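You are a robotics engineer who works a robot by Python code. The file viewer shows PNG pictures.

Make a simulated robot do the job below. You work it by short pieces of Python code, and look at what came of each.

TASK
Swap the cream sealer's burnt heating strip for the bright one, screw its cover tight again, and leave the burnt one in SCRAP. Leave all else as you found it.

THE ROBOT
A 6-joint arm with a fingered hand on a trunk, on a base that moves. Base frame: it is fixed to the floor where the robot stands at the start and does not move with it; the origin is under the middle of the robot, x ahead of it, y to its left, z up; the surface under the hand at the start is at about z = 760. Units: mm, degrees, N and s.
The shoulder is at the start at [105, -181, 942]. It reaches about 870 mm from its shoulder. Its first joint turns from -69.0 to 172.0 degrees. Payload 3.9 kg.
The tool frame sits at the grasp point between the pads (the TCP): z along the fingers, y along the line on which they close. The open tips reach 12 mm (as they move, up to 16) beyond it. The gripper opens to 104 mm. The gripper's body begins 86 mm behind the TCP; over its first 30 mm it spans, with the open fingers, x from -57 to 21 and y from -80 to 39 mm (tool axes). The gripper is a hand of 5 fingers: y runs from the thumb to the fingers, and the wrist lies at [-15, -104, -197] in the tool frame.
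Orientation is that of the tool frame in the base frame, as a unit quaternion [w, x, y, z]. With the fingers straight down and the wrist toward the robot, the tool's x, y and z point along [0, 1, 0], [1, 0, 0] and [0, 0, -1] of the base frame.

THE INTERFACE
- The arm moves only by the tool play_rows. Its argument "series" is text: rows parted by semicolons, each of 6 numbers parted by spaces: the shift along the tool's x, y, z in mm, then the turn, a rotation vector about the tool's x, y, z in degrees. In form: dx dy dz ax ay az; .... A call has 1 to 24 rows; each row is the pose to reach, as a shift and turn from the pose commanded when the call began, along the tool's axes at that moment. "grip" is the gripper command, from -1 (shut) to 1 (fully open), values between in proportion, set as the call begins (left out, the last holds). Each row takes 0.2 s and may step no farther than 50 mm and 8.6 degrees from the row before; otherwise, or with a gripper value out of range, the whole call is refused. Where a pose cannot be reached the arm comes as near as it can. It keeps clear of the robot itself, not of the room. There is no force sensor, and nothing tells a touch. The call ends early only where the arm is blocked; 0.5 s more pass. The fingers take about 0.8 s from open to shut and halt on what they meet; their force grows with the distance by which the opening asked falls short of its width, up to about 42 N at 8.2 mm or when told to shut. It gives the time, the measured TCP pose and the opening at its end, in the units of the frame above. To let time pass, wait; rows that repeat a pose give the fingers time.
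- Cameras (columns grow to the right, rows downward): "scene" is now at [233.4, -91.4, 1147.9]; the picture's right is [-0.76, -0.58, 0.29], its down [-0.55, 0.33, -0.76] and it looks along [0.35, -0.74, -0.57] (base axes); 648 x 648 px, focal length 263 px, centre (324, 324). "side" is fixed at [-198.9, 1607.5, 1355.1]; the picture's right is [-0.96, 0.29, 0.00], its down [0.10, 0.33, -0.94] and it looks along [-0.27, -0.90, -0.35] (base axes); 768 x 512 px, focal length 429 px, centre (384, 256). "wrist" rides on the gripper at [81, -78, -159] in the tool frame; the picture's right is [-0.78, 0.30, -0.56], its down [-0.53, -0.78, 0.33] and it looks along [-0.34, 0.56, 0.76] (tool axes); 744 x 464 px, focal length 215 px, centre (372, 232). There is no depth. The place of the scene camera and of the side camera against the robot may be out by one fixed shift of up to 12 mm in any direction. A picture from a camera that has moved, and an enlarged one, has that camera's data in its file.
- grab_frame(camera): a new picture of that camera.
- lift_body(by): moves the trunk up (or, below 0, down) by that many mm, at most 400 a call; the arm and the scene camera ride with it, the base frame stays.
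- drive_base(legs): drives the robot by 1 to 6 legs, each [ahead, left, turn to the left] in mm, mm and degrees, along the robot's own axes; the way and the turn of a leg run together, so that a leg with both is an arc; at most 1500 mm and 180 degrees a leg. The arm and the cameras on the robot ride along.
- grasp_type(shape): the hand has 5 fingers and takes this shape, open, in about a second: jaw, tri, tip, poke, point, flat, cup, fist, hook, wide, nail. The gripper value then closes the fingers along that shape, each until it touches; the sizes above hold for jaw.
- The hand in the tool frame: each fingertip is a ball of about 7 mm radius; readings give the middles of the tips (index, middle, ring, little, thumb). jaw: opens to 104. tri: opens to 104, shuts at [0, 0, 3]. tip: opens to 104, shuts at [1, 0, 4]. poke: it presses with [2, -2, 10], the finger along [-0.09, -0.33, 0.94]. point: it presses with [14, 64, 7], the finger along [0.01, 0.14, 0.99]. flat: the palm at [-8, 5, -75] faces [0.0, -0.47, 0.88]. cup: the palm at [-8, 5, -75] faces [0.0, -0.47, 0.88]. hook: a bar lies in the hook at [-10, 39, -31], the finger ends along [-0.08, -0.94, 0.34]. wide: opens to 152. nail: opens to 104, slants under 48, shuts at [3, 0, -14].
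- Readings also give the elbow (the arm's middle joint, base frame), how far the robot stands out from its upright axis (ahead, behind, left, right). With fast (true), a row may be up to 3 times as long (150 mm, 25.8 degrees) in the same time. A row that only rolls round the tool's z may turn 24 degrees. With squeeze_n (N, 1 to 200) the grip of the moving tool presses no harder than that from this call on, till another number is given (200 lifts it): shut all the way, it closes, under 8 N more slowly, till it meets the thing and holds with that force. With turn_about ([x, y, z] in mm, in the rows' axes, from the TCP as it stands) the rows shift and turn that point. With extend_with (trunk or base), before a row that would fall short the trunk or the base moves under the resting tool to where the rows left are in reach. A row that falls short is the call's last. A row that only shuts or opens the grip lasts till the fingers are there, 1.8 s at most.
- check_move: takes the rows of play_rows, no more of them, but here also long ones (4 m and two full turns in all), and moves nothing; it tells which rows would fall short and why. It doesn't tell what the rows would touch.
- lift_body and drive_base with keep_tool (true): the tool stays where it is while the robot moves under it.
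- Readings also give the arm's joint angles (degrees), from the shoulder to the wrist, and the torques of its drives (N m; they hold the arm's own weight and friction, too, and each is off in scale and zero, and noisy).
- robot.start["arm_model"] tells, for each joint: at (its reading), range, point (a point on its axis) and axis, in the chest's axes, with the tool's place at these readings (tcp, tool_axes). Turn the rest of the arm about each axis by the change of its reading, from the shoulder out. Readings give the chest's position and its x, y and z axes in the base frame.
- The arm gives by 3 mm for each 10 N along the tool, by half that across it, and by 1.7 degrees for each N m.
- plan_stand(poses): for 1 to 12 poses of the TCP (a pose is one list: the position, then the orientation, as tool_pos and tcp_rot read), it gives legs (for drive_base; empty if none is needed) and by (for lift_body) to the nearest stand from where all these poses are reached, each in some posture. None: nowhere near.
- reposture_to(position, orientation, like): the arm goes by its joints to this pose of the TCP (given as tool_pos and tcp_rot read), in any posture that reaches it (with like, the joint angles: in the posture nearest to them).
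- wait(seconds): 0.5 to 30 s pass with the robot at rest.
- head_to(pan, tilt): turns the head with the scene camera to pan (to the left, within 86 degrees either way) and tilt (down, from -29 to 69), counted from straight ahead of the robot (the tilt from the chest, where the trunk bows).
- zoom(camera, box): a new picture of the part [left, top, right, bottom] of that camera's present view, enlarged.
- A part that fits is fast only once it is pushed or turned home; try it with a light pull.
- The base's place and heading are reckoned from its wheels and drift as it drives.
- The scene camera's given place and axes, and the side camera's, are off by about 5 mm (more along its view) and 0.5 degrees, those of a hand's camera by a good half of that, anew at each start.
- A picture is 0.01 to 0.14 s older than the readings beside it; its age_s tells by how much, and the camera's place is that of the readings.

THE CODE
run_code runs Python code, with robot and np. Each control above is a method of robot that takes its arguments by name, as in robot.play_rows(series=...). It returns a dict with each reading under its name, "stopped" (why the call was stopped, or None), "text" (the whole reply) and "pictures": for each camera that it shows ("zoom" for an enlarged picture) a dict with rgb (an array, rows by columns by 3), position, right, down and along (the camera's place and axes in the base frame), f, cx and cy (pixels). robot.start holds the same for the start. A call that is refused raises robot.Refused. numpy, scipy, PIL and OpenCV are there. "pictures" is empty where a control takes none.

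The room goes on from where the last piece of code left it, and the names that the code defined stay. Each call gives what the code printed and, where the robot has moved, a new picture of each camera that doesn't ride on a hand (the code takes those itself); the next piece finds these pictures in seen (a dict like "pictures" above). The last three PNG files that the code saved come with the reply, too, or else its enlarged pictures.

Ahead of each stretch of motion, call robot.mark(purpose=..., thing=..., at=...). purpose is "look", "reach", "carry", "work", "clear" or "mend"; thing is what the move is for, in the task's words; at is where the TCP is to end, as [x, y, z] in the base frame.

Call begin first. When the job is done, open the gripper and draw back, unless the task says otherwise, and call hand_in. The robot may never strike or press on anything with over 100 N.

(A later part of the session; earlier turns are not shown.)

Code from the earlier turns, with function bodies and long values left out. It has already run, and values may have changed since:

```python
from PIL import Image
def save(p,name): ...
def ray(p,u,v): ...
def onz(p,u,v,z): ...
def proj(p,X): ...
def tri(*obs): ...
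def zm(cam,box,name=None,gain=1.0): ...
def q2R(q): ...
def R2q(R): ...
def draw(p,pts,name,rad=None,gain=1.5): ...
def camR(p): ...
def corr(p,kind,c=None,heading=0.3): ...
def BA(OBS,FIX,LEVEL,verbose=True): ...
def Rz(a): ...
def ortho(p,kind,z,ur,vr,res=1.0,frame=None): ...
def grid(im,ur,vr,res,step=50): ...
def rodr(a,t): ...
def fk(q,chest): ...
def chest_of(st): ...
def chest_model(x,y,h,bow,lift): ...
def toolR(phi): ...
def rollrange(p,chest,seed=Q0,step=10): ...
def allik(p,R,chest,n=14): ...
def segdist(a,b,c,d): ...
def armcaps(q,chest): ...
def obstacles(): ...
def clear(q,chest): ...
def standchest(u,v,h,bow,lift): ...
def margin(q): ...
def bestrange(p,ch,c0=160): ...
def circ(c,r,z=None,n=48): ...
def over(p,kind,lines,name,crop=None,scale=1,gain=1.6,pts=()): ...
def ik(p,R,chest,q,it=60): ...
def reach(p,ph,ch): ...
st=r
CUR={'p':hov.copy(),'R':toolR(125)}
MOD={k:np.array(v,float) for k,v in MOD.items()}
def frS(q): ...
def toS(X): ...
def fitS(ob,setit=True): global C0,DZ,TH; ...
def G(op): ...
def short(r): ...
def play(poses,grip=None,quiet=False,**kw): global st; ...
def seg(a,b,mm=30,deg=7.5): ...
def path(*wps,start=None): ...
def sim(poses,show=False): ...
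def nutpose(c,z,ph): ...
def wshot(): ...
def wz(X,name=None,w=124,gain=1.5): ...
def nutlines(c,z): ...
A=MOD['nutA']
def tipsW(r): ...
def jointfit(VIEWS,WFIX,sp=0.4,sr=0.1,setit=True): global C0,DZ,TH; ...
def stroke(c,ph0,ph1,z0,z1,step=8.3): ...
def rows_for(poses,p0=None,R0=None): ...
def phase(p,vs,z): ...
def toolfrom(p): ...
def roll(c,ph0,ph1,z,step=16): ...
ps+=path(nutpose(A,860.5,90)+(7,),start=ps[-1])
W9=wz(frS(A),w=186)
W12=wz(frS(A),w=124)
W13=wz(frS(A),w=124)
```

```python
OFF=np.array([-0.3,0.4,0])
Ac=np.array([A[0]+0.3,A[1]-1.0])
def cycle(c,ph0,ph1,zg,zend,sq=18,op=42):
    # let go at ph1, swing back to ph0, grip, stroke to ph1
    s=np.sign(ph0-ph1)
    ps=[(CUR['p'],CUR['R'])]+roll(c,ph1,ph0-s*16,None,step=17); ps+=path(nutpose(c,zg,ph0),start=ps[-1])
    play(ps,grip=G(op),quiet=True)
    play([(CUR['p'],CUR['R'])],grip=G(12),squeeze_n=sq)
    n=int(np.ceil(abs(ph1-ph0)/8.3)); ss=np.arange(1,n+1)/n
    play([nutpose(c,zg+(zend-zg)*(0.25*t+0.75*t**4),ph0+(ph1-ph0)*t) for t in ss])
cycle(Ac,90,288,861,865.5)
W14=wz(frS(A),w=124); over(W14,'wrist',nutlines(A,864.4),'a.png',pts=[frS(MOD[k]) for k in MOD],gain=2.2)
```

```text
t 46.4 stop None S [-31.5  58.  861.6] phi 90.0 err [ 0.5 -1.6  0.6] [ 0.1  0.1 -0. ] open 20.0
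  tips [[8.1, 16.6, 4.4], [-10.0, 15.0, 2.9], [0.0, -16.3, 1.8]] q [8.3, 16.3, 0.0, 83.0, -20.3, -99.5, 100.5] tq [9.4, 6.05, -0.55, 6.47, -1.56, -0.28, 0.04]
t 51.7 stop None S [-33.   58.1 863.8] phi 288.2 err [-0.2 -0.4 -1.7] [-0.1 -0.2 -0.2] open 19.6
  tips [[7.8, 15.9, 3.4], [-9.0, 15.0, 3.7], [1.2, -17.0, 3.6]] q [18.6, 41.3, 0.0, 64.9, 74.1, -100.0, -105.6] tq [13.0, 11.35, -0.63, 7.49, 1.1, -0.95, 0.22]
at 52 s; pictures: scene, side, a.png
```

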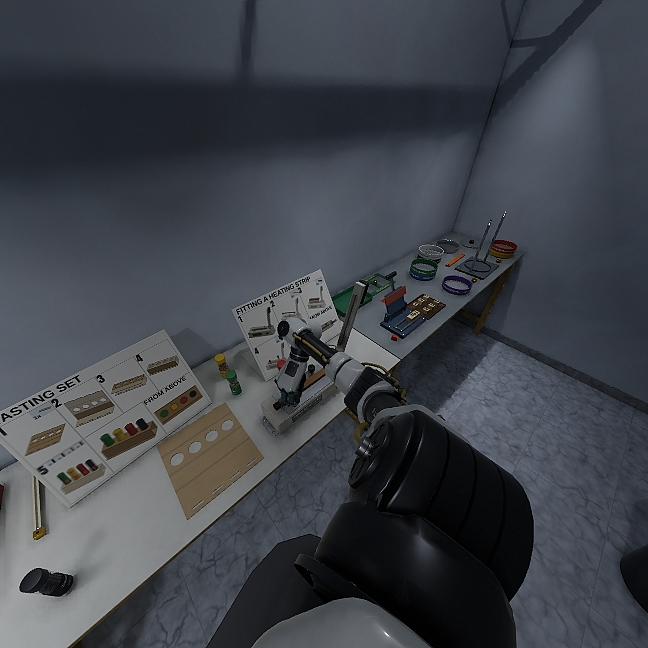

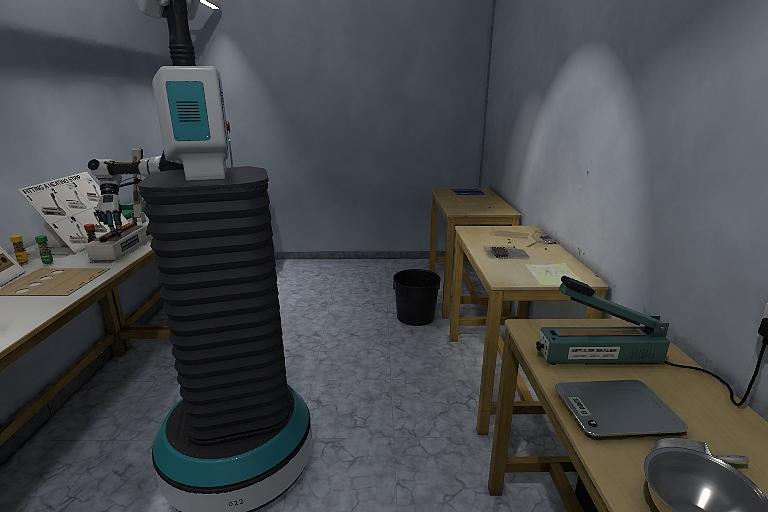

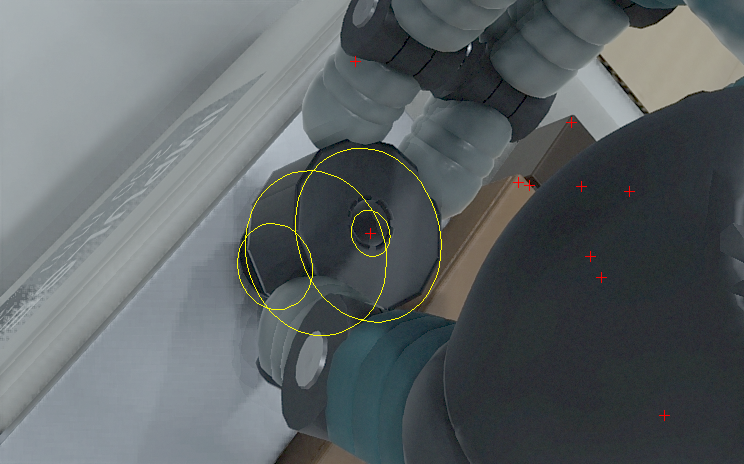

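```python
cycle(Ac,90,288,861.5,866)
W15=wz(frS(A),w=124); over(W15,'wrist',nutlines(A,864.4),'a.png',pts=[frS(MOD[k]) for k in MOD],gain=2.2)
```

```text
t 57.5 stop None S [-32.4  60.2 860.5] phi 90.1 err [ 0.2  0.7 -1. ] [-0.1  0.2 -0.1] open 17.0
  tips [[8.8, 16.3, 3.6], [-9.4, 15.6, 3.5], [0.2, -16.8, 3.5]] q [8.1, 16.3, 0.0, 83.3, -20.4, -99.5, 100.4] tq [9.96, 6.27, -0.68, 6.8, -1.31, -0.14, 0.05]
t 62.8 stop None S [-33.3  56.9 863.5] phi 288.3 err [-0.8 -1.5 -2.5] [-0.3 -0.1 -0.3] open 15.7
  tips [[8.5, 13.9, 3.4], [-9.9, 15.0, 4.2], [-0.5, -16.8, 2.6]] q [19.0, 41.1, 0.0, 64.3, 74.1, -100.4, -105.9] tq [12.94, 11.58, -0.2, 6.31, 0.82, -0.91, 0.14]
at 63 s; pictures: scene, side, a.png
```

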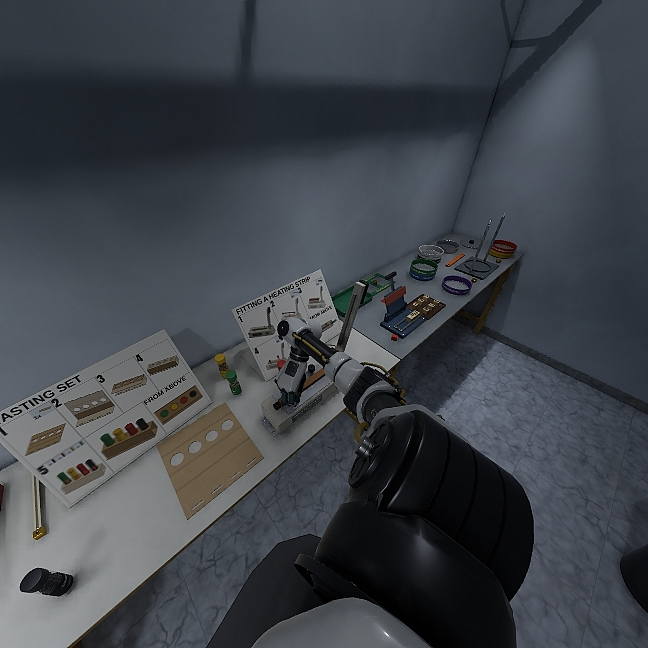

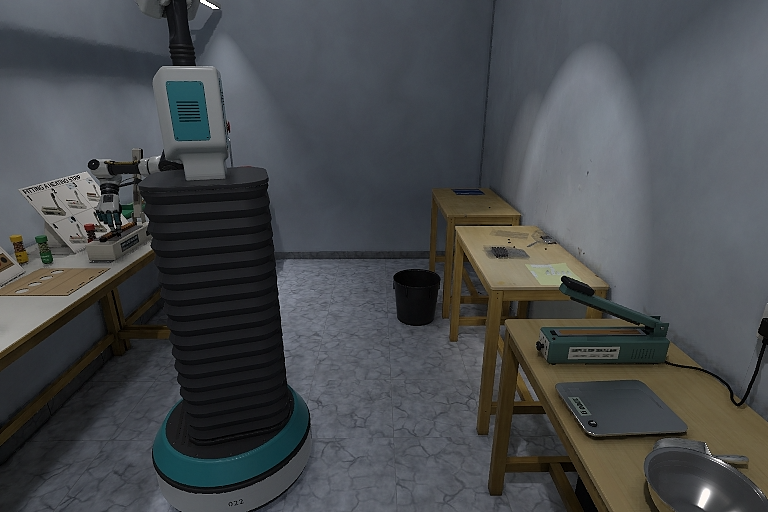

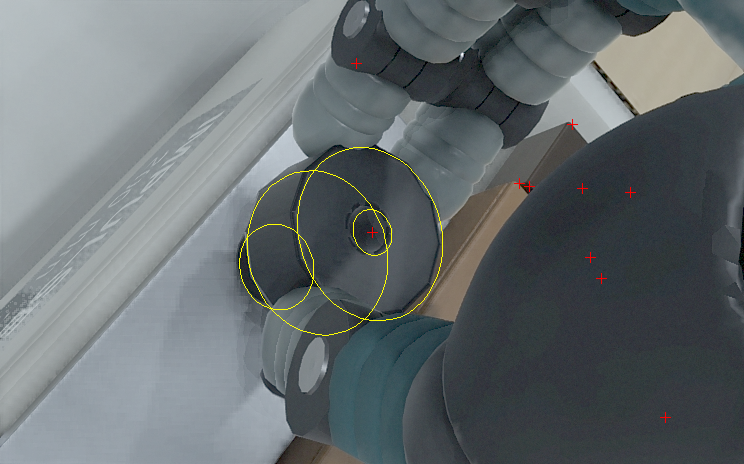

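```python
cycle(Ac,90,288,862,866.5)
W16=wz(frS(A),w=124); over(W16,'wrist',nutlines(A,864.4),'a.png',pts=[frS(MOD[k]) for k in MOD],gain=2.2)
```

```text
t 68.8 stop None S [-32.3  58.4 862.4] phi 90.0 err [-0.2 -1.   0.4] [-0.3 -0.3 -0. ] open 18.2
  tips [[8.9, 14.5, 3.6], [-8.9, 14.8, 4.1], [1.2, -16.9, 1.8]] q [8.3, 16.3, 0.0, 83.0, -20.5, -99.8, 100.2] tq [10.25, 5.41, -0.54, 6.83, -1.41, -0.14, -0.01]
t 74.0 stop None S [-32.5  58.4 863. ] phi 288.3 err [ 0.3 -0.3 -3.5] [-0.5 -0.4 -0.3] open 17.0
  tips [[8.9, 14.5, 3.6], [-8.8, 14.0, 4.2], [1.1, -17.6, 2.9]] q [18.9, 41.2, 0.0, 64.4, 74.3, -100.3, -105.9] tq [13.17, 11.18, -0.66, 6.65, 0.92, -0.66, 0.11]
at 74 s; pictures: scene, side, a.png
```

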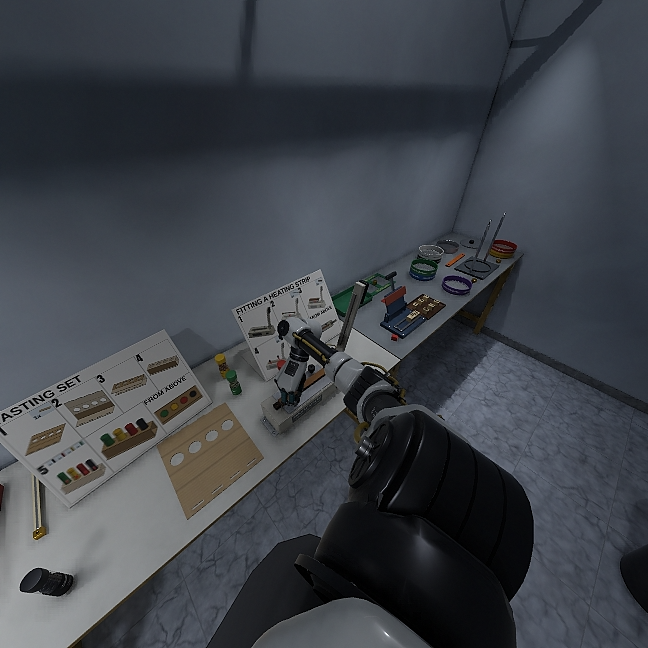

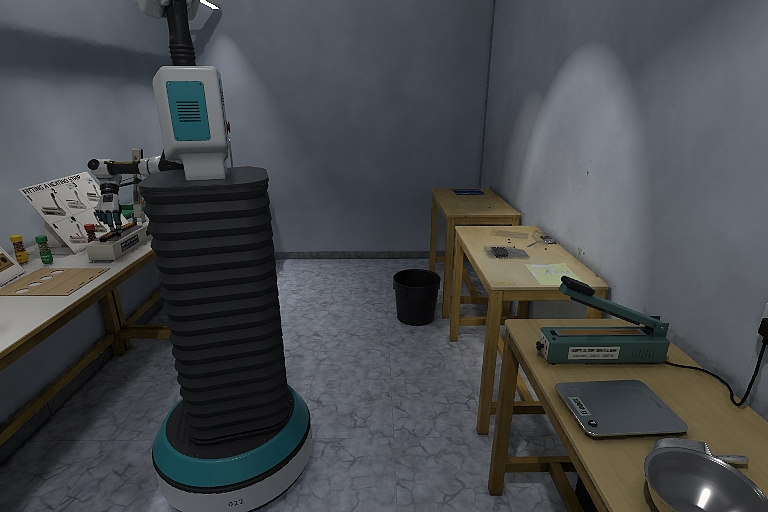

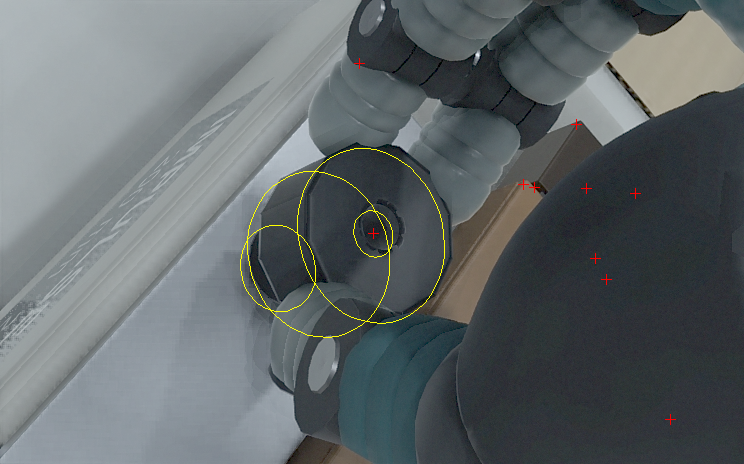

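```python
def sz(X,name=None,w=108,cam='scene',gain=1.6):
    W=robot.grab_frame(camera=cam)['pictures'][cam]; u,v=proj(corr(W,'scene') if cam=='scene' else W,X); H,Wd=W['rgb'].shape[:2]; h=round(w*H/Wd)
    u=np.clip(u,w/2,Wd-w/2); v=np.clip(v,h/2,H-h/2)
    return zm(cam,[round(u-w/2),round(v-h/2),round(u-w/2)+w,round(v-h/2)+h],name,gain)
p=sz(frS(A),'a.png',w=60); p=sz(frS(A),'b.png',w=75,cam='side')
```

```text
at 74 s; pictures: a.png, b.png
```

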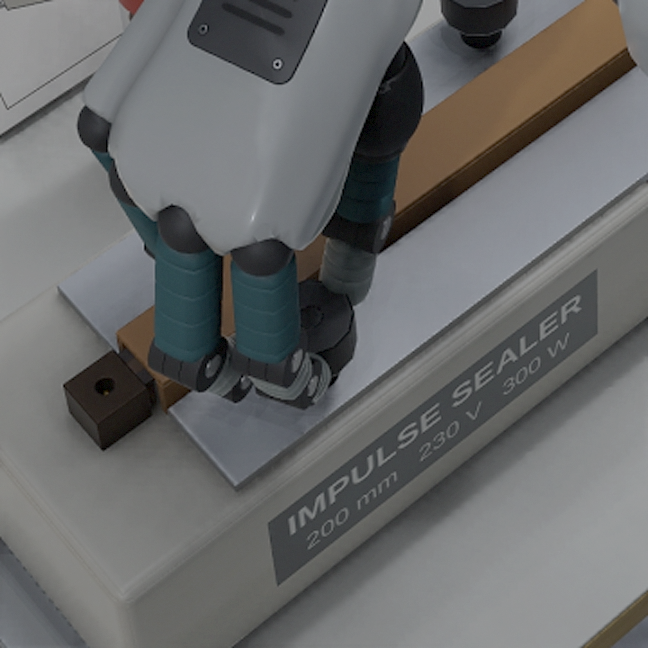

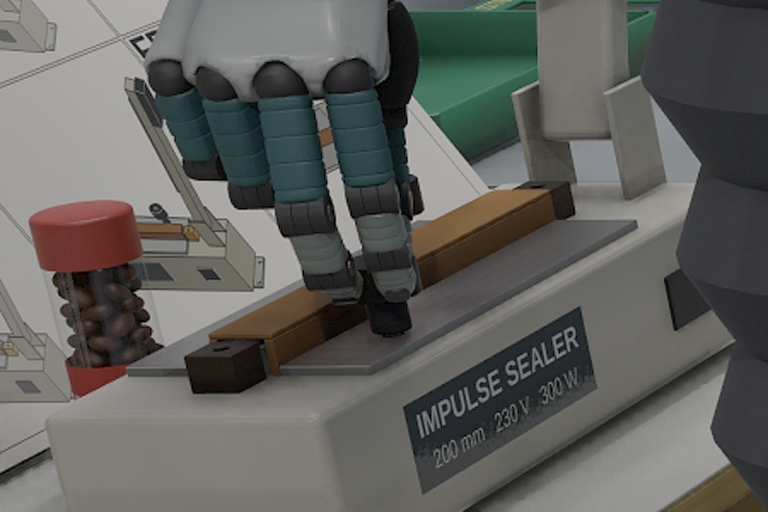

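```python
cycle(Ac,90,288,862.5,867)
W17=wz(frS(A),w=124); over(W17,'wrist',nutlines(A,864.4),'a.png',pts=[frS(MOD[k]) for k in MOD],gain=2.2)
p=sz(frS(A),'b.png',w=75,cam='side')
```

```text
t 79.8 stop None S [-32.2  60.1 862. ] phi 90.3 err [ 0.4  0.6 -0.5] [-0.1  0.  -0.3] open 21.2
  tips [[8.3, 17.1, 2.9], [-9.5, 16.1, 2.6], [-0.4, -15.3, 1.3]] q [8.2, 16.3, 0.0, 83.3, -20.4, -99.8, 100.2] tq [9.7, 6.42, -0.63, 7.1, -1.5, -0.18, 0.1]
t 85.1 stop None S [-31.9  58.4 864.3] phi 287.7 err [ 0.9 -0.4 -2.7] [-0.2 -0.1  0.3] open 17.7
  tips [[7.8, 14.8, 4.4], [-8.7, 14.8, 3.8], [-1.0, -16.6, 2.9]] q [18.6, 41.4, 0.0, 64.9, 74.4, -100.1, -105.1] tq [13.82, 11.47, -0.53, 7.32, 1.06, -0.69, 0.18]
at 85 s; pictures: scene, side, a.png, b.png
```

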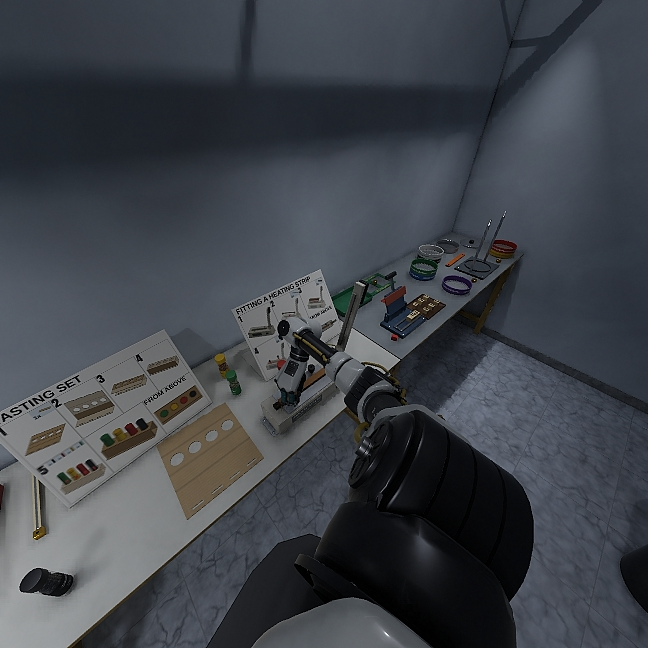

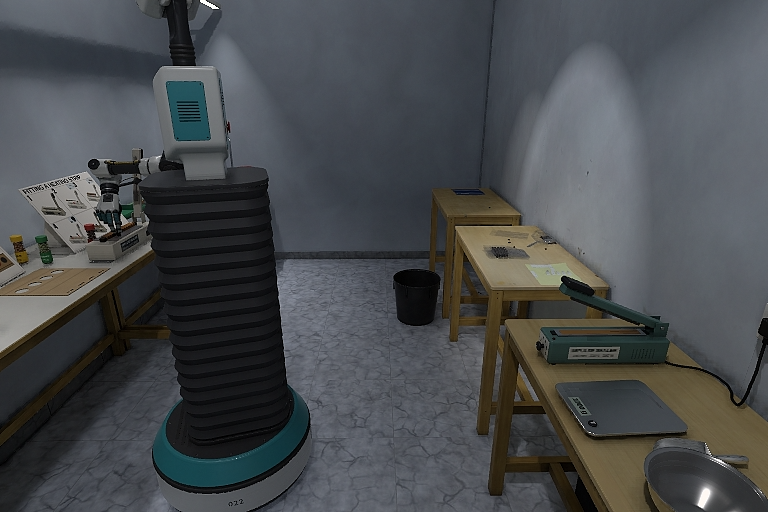

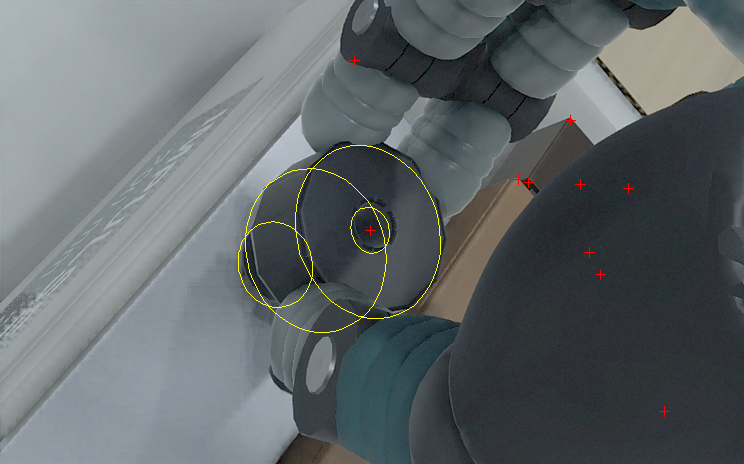

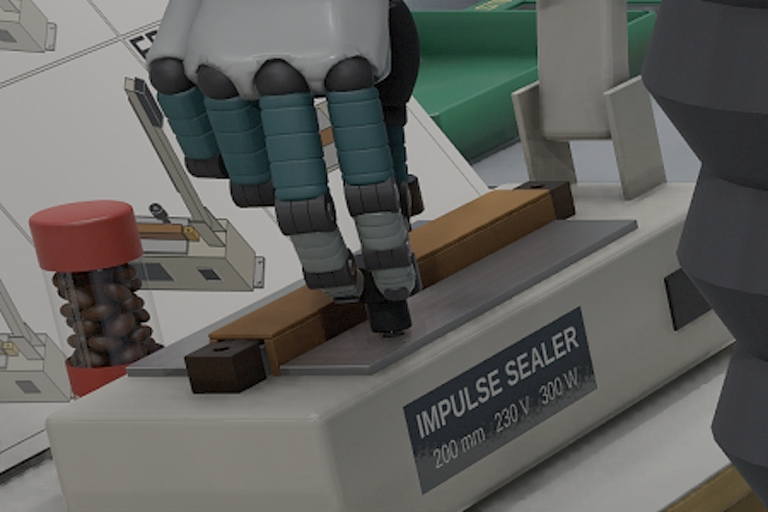

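```python
cycle(Ac,90,288,863,867.5)
W18=wz(frS(A),w=124); over(W18,'wrist',nutlines(A,864.4),'a.png',pts=[frS(MOD[k]) for k in MOD],gain=2.2)
p=sz(frS(A),'b.png',w=75,cam='side')
```

```text
t 90.8 stop None S [-33.   58.5 862.4] phi 90.1 err [-0.8 -0.7 -0.6] [-0.1  0.1 -0.1] open 18.1
  tips [[9.7, 14.6, 3.3], [-8.9, 14.9, 3.2], [-0.7, -16.9, 2.2]] q [8.0, 16.4, 0.0, 83.6, -20.3, -99.8, 100.2] tq [10.48, 5.23, -0.58, 7.05, -1.35, -0.05, 0.06]
t 96.2 stop None S [-32.3  59.  865.6] phi 288.0 err [ 0.7  0.3 -1.9] [-0.3  0.1  0. ] open 15.7
  tips [[9.0, 13.3, 4.0], [-9.3, 13.7, 4.1], [0.8, -18.0, 2.9]] q [18.7, 41.3, 0.0, 65.0, 74.3, -100.2, -105.1] tq [12.43, 11.85, -0.25, 6.59, 0.53, -1.02, 0.24]
at 96 s; pictures: scene, side, a.png, b.png
```

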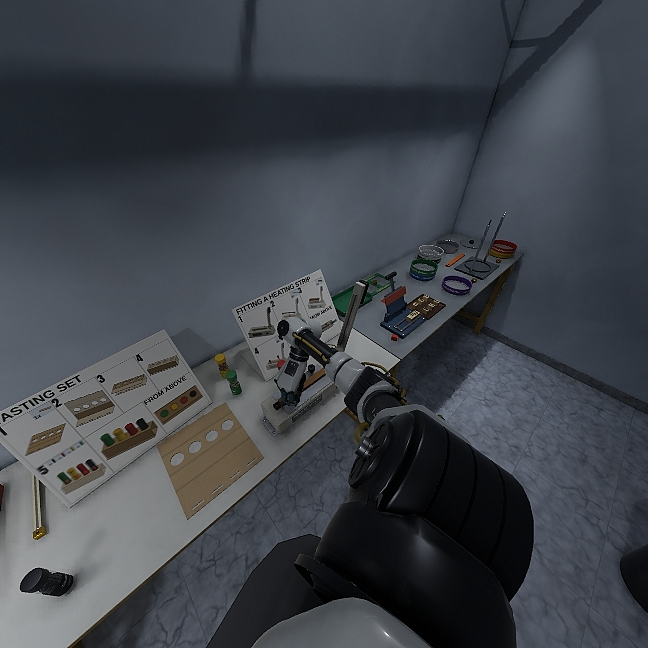

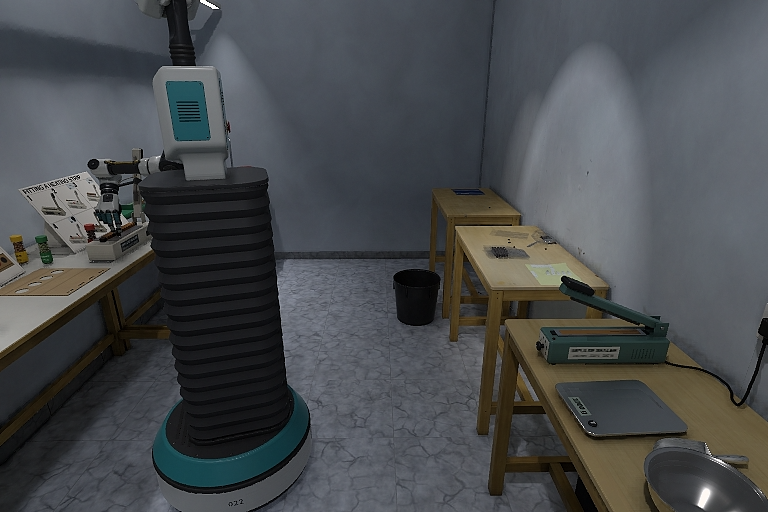

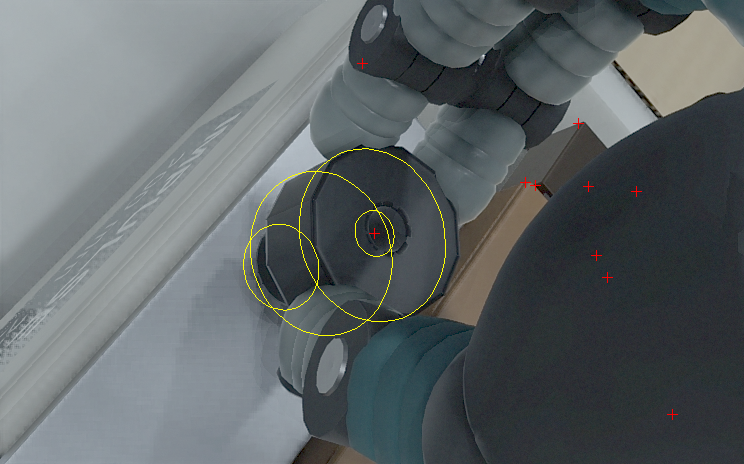

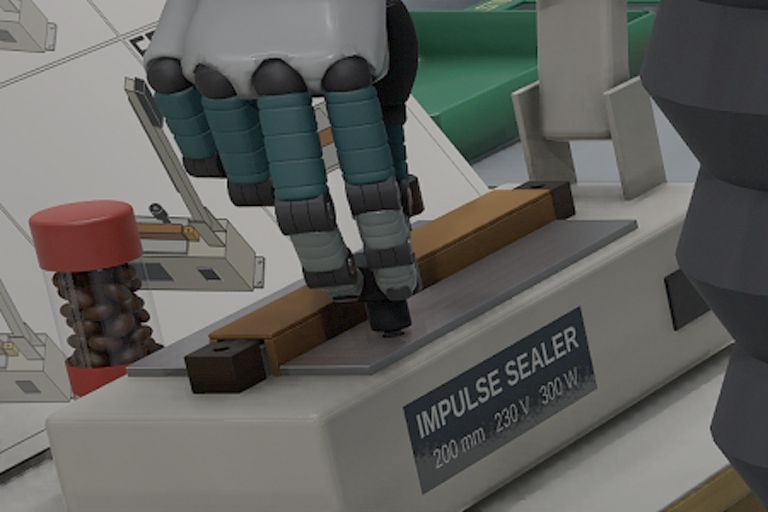

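```python
def sidecrop(X,w=30):
    p=sz(X,None,w=126,cam='side'); u,v=proj(p,X); im=np.asarray(p['rgb']).astype(float); im=(255*(im/255)**(1/2.0)).astype(np.uint8)
    return Image.fromarray(im).crop((int(u)-60,int(v)-50,int(u)+60,int(v)+70)).resize((480,480),Image.BICUBIC)
def join(ims,name):
    I=Image.new('RGB',(sum(i.width for i in ims),max(i.height for i in ims))); x=0
    for i in ims: I.paste(i,(x,0)); x+=i.width
    I.save(name)
def cycle(c,ph0,ph1,zg,zend,sq=18,op=42,look=None):
    s=np.sign(ph0-ph1); ims=[]
    if look is not None: ims.append(sidecrop(look))
    ps=[(CUR['p'],CUR['R'])]+roll(c,ph1,ph0-s*16,None,step=17); ps+=path(nutpose(c,zg,ph0),start=ps[-1])
    play(ps,grip=G(op),quiet=True)
    if look is not None: ims.append(sidecrop(look))
    play([(CUR['p'],CUR['R'])],grip=G(12),squeeze_n=sq)
    n=int(np.ceil(abs(ph1-ph0)/8.3)); ss=np.arange(1,n+1)/n
    play([nutpose(c,zg+(zend-zg)*(0.3*t+0.7*t**3),ph0+(ph1-ph0)*t) for t in ss])
    if look is not None: ims.append(sidecrop(look)); join(ims,'b.png')
cycle(Ac,90,288,863.5,868.5,look=frS(A))
W19=wz(frS(A),w=124); over(W19,'wrist',nutlines(A,864.4),'a.png',pts=[frS(MOD[k]) for k in MOD],gain=2.2)
```

```text
t 101.9 stop None S [-33.6  58.5 863.1] phi 90.0 err [-1.4 -0.6 -0.4] [ 0.  0. -0.] open 18.3
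  tips [[9.6, 17.2, 4.3], [-9.9, 14.8, 3.1], [-0.1, -17.0, 1.6]] q [8.1, 16.3, 0.0, 83.5, -20.4, -100.1, 100.3] tq [11.45, 5.7, -0.52, 7.5, -1.23, 0.28, 0.09]
t 107.2 stop None S [-30.7  58.9 864.4] phi 287.7 err [ 2.2 -0.3 -4.1] [ 0.  -0.2  0.3] open 16.8
  tips [[8.9, 15.1, 3.9], [-8.7, 13.3, 2.9], [2.5, -17.1, 2.9]] q [18.4, 41.5, 0.0, 65.5, 74.3, -99.8, -104.8] tq [12.7, 12.61, -0.41, 6.5, 0.52, -1.15, 0.15]
at 107 s; pictures: scene, side, b.png, a.png
```

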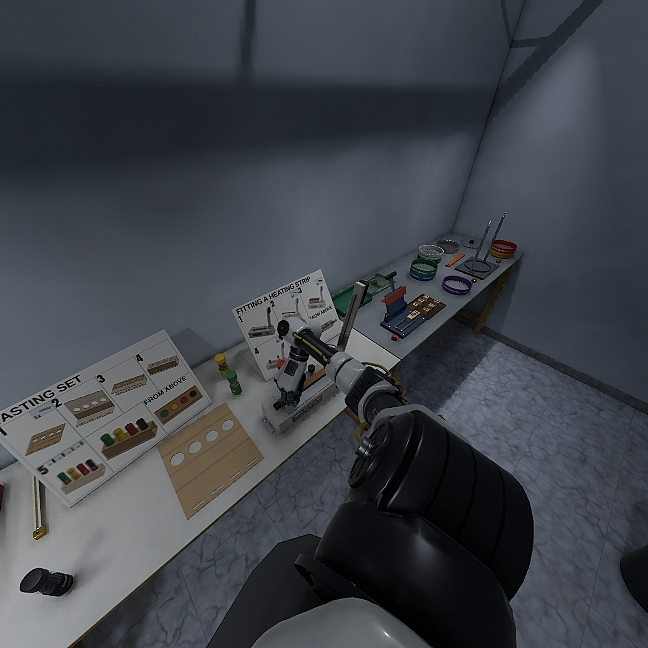

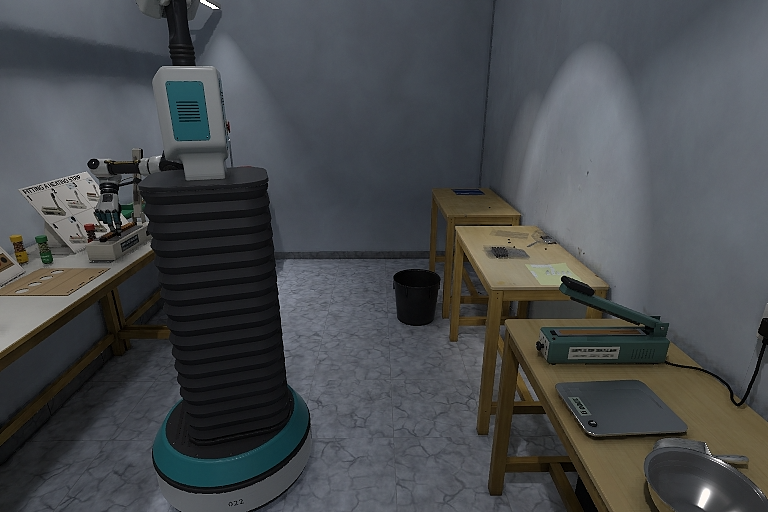

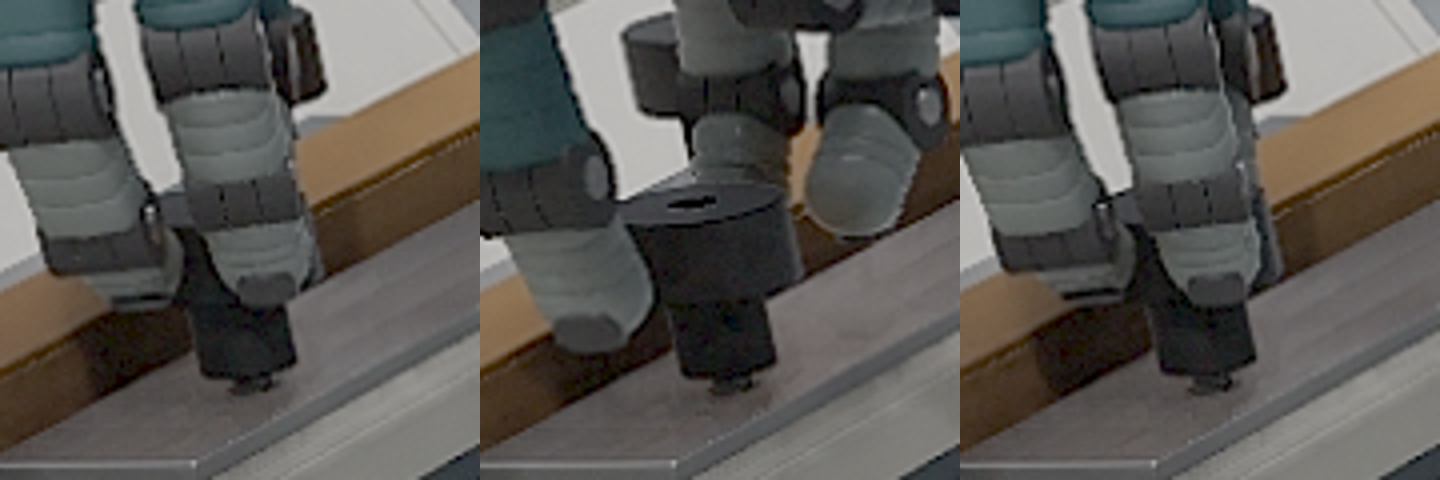

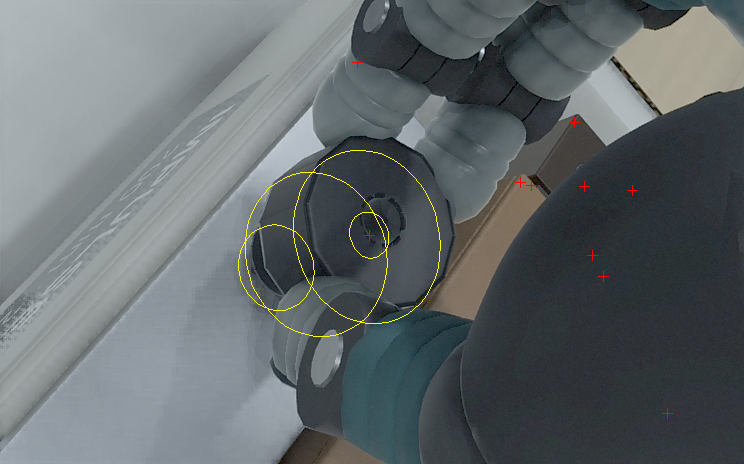

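```python
def foot(I,x0=208,x1=224,y0=395,y1=250):
    g=np.asarray(I.convert('L')).astype(float)[:,x0:x1].mean(1)
    for y in range(y0,y1,-1):
        if g[y]<62: return y+(62-g[y])/max(g[y+1]-g[y],1e-3)
    return None
I=sidecrop(frS(A)); f0=foot(I); print(f0)
zg=863.5; ims=[I]; nA=7
for k in range(3):
    zg+=0.5; cycle(Ac,90,288,zg,zg+4.5); nA+=1
    I=sidecrop(frS(A)); f=foot(I); ims.append(I); print('stroke',nA,'foot',f,'rise mm',(f0-f)/6.6)
    if f is None or (f0-f)/6.6>1.3: break
    f0=f
join(ims[-3:],'b.png')
```

```text
376.3333333333333
t 112.9 stop None S [-32.6  59.6 863.3] phi 90.3 err [-0.1  0.2 -0.7] [-0.1  0.1 -0.3] open 17.9
  tips [[9.2, 15.0, 3.9], [-10.6, 14.5, 3.7], [0.0, -17.5, 3.1]] q [8.1, 16.4, 0.0, 83.6, -20.4, -99.8, 100.2] tq [9.84, 6.64, -0.51, 6.65, -1.51, -0.32, 0.02]
t 118.2 stop None S [-33.   58.6 867.2] phi 288.2 err [-0.1  0.1 -1.3] [-0.2 -0.2 -0.2] open 17.5
  tips [[9.2, 15.0, 3.9], [-8.4, 15.8, 2.8], [-0.2, -17.4, 1.4]] q [18.4, 41.7, 0.0, 65.6, 74.7, -100.3, -105.0] tq [11.23, 10.99, -0.69, 5.15, 0.17, -0.39, 0.12]
stroke 8 foot 353.8716216216216 rise mm 3.4032896532896517
at 118 s; pictures: scene, side, b.png
```

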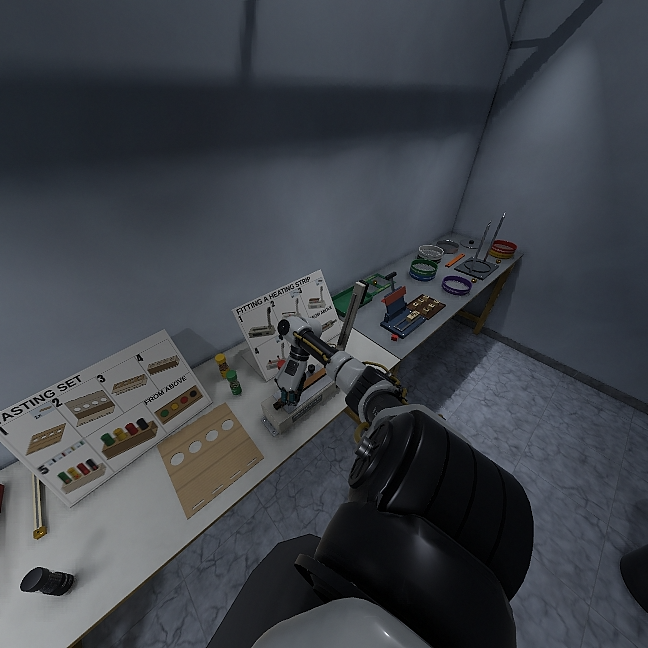

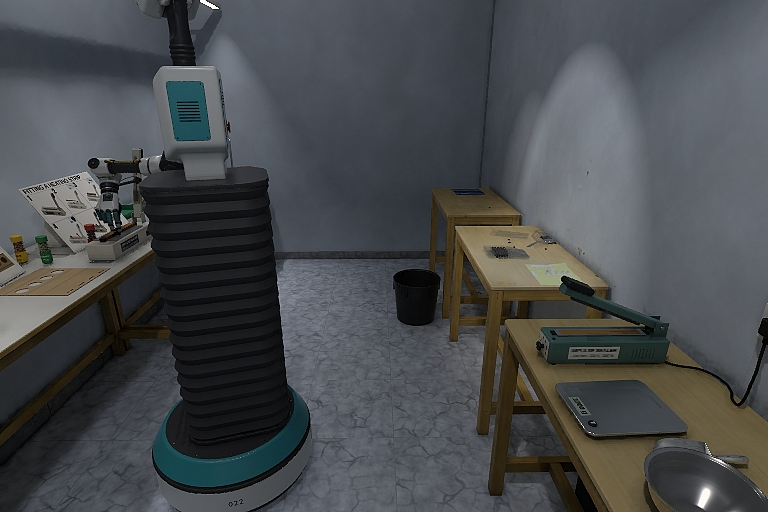

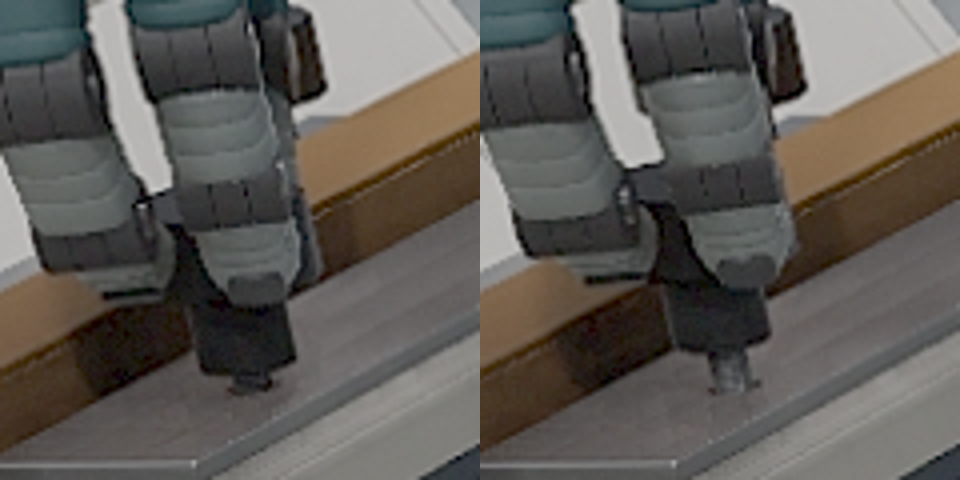

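```python
PK_A=np.array([105,185.]); PK_B=np.array([112,118.])
ch=chest_of(st)
for c in (PK_A,PK_B):
    print([(ph,reach(nutpose(c,785,ph)[0],ph,ch),reach(nutpose(c,900,ph)[0],ph,ch)) for ph in (100,120,140,160,180)])
robot.mark(purpose='carry',thing='near thumb nut: to the bench',at=[float(x) for x in nutpose(PK_A,785,150)[0]])
play(path(nutpose(Ac,884,288)+(4,),nutpose(Ac,900,288)+(8,)))
W20=wz(CUR['p']+[0,0,-15],w=124); over(W20,'wrist',[],'a.png',pts=[frS(MOD[k]) for k in MOD],gain=2.2)
p=sz(frS(A),'b.png',w=75,cam='side')
```

```text
[(100, None, 26), (120, 27, 27), (140, 29, 30), (160, 31, 34), (180, 35, 39)]
[(100, None, 29), (120, 25, 35), (140, 35, 38), (160, 38, 43), (180, 42, 48)]
t 119.9 stop None S [-33.2  60.2 900.6] phi 288.1 err [0.2 1.6 0.6] [ 0.  -0.2 -0.1] open 18.1
  tips [[9.2, 15.0, 3.9], [-8.4, 15.8, 2.8], [0.2, -16.8, 3.1]] q [16.5, 45.1, 0.0, 72.2, 79.3, -101.5, -99.6] tq [10.17, 13.12, -0.63, 5.34, 0.07, -0.2, 0.11]
at 120 s; pictures: scene, side, a.png, b.png
```

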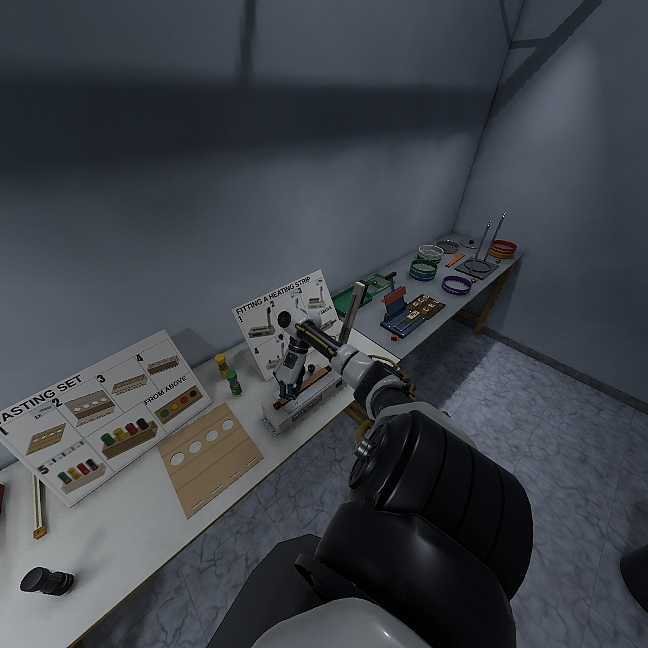

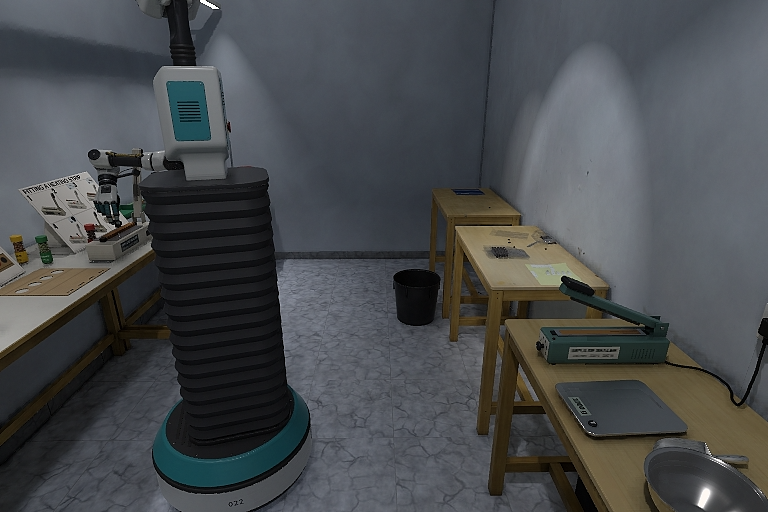

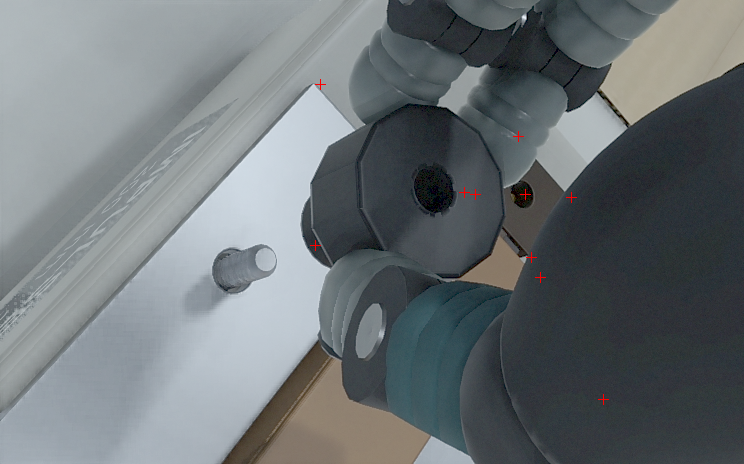

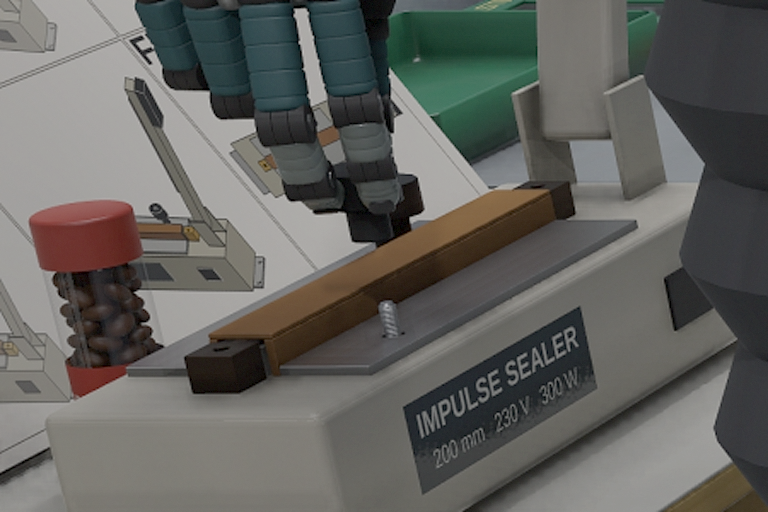

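```python
ps=path(nutpose([80,175],890,175)+(30,8.3),nutpose(PK_A,850,150)+(30,8.3),nutpose(PK_A,800,150)+(20,8.3)); sim(ps)
play(ps)
W21=wshot(); 
W22=wz(frS([*PK_A,775]),w=186); over(W22,'wrist',[circ(frS([*PK_A,760.5]),7)],'a.png',gain=2.0)
over(W21,'wrist',[circ(frS([*PK_A,760.5]),7),circ(frS([*PK_B,760.5]),7)],'b.png',gain=1.5)
p=sz(frS([*PK_A,790]),'c.png',w=75,cam='side')
```

```text
clear (np.float64(120.0568990100414), 'j6', 'lever') margin 18 end q [ 23.4   7.    0.   53.2 -23.9 -51.8  55.4]
t 124.8 stop None S [103.6 185.5 798.9] phi 150.1 err [-1.2  0.4 -1.1] [ 0.2  0.2 -0.1] open 17.5
  tips [[8.8, 14.2, 4.1], [-8.4, 15.8, 2.8], [0.2, -16.8, 3.1]] q [22.4, 7.0, 0.0, 55.0, -23.8, -52.3, 55.2] tq [13.97, 3.64, -0.79, 7.32, -1.23, 0.49, 0.08]
at 125 s; pictures: scene, side, a.png, b.png, c.png
```

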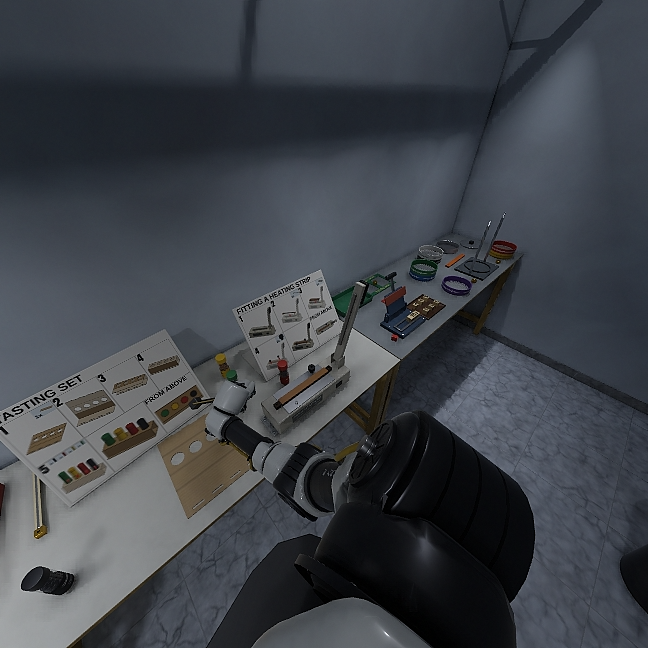

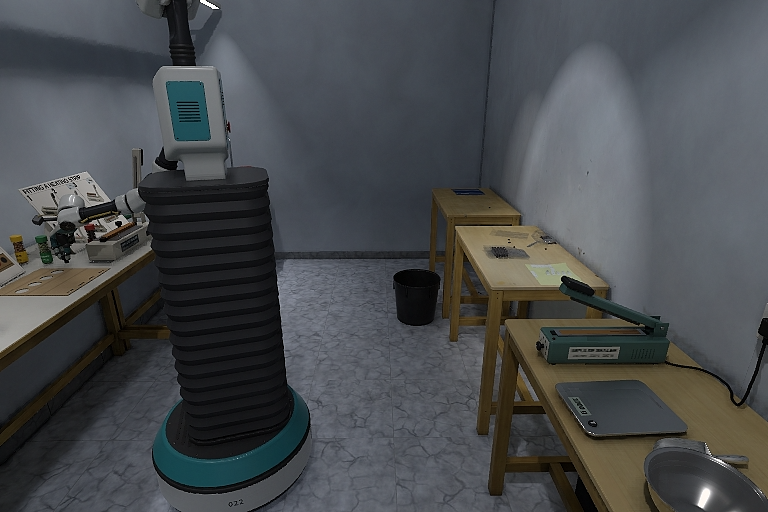

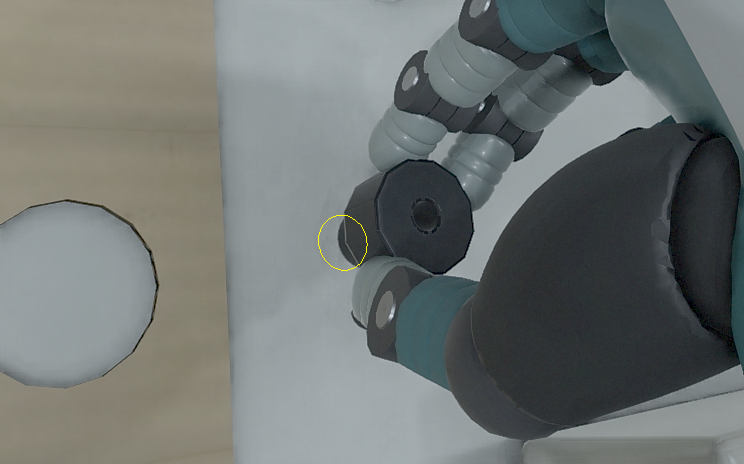

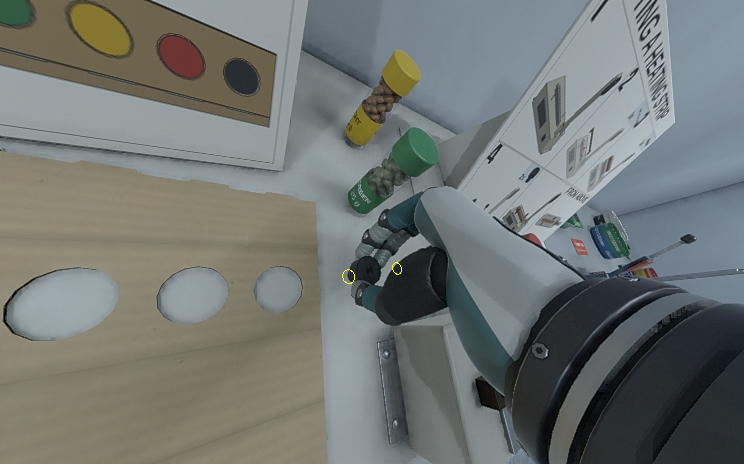

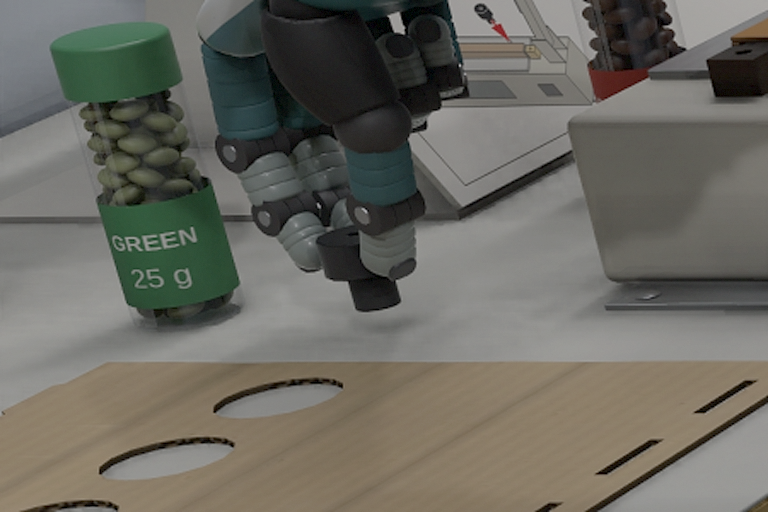

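```python
play(path(nutpose(PK_A,788,150)+(6,),nutpose(PK_A,783.8,150)+(2.5,)))
p=sz(frS([*PK_A,790]),'a.png',w=75,cam='side')
robot.mark(purpose='clear',thing='near thumb nut',at=[float(x) for x in nutpose(PK_A,830,150)[0]])
play([(CUR['p'],CUR['R'])]+path(nutpose(PK_A,830,150)+(16,)),grip=G(42))
p=sz(frS([*PK_A,790]),'b.png',w=75,cam='side')
W23=wz(frS([*PK_A,788]),w=124); over(W23,'wrist',nutlines(PK_A,788.3),'c.png',gain=2.0)
```

```text
t 126.0 stop None S [104.4 185.6 786.9] phi 150.1 err [-0.4  0.3  3.1] [-0.1  0.2 -0.1] open 17.5
  tips [[8.8, 14.2, 4.1], [-9.2, 13.7, 2.7], [1.0, -17.7, 3.1]] q [23.4, 6.9, 0.0, 50.6, -25.3, -49.1, 57.2] tq [12.49, 1.76, -0.54, 5.74, -0.73, 0.34, 0.09]
t 128.1 stop None S [104.  187.1 829.1] phi 150.1 err [-0.4  1.8 -0.9] [-0.   0.1 -0.1] open 42.2
  tips [[9.9, 27.6, 4.0], [-9.1, 27.9, 4.3], [-0.5, -28.8, 3.2]] q [21.1, 7.4, 0.0, 63.2, -21.5, -58.6, 51.9] tq [13.57, 4.0, -0.47, 7.51, -1.13, 0.37, -0.01]
at 128 s; pictures: scene, side, a.png, b.png, c.png
```

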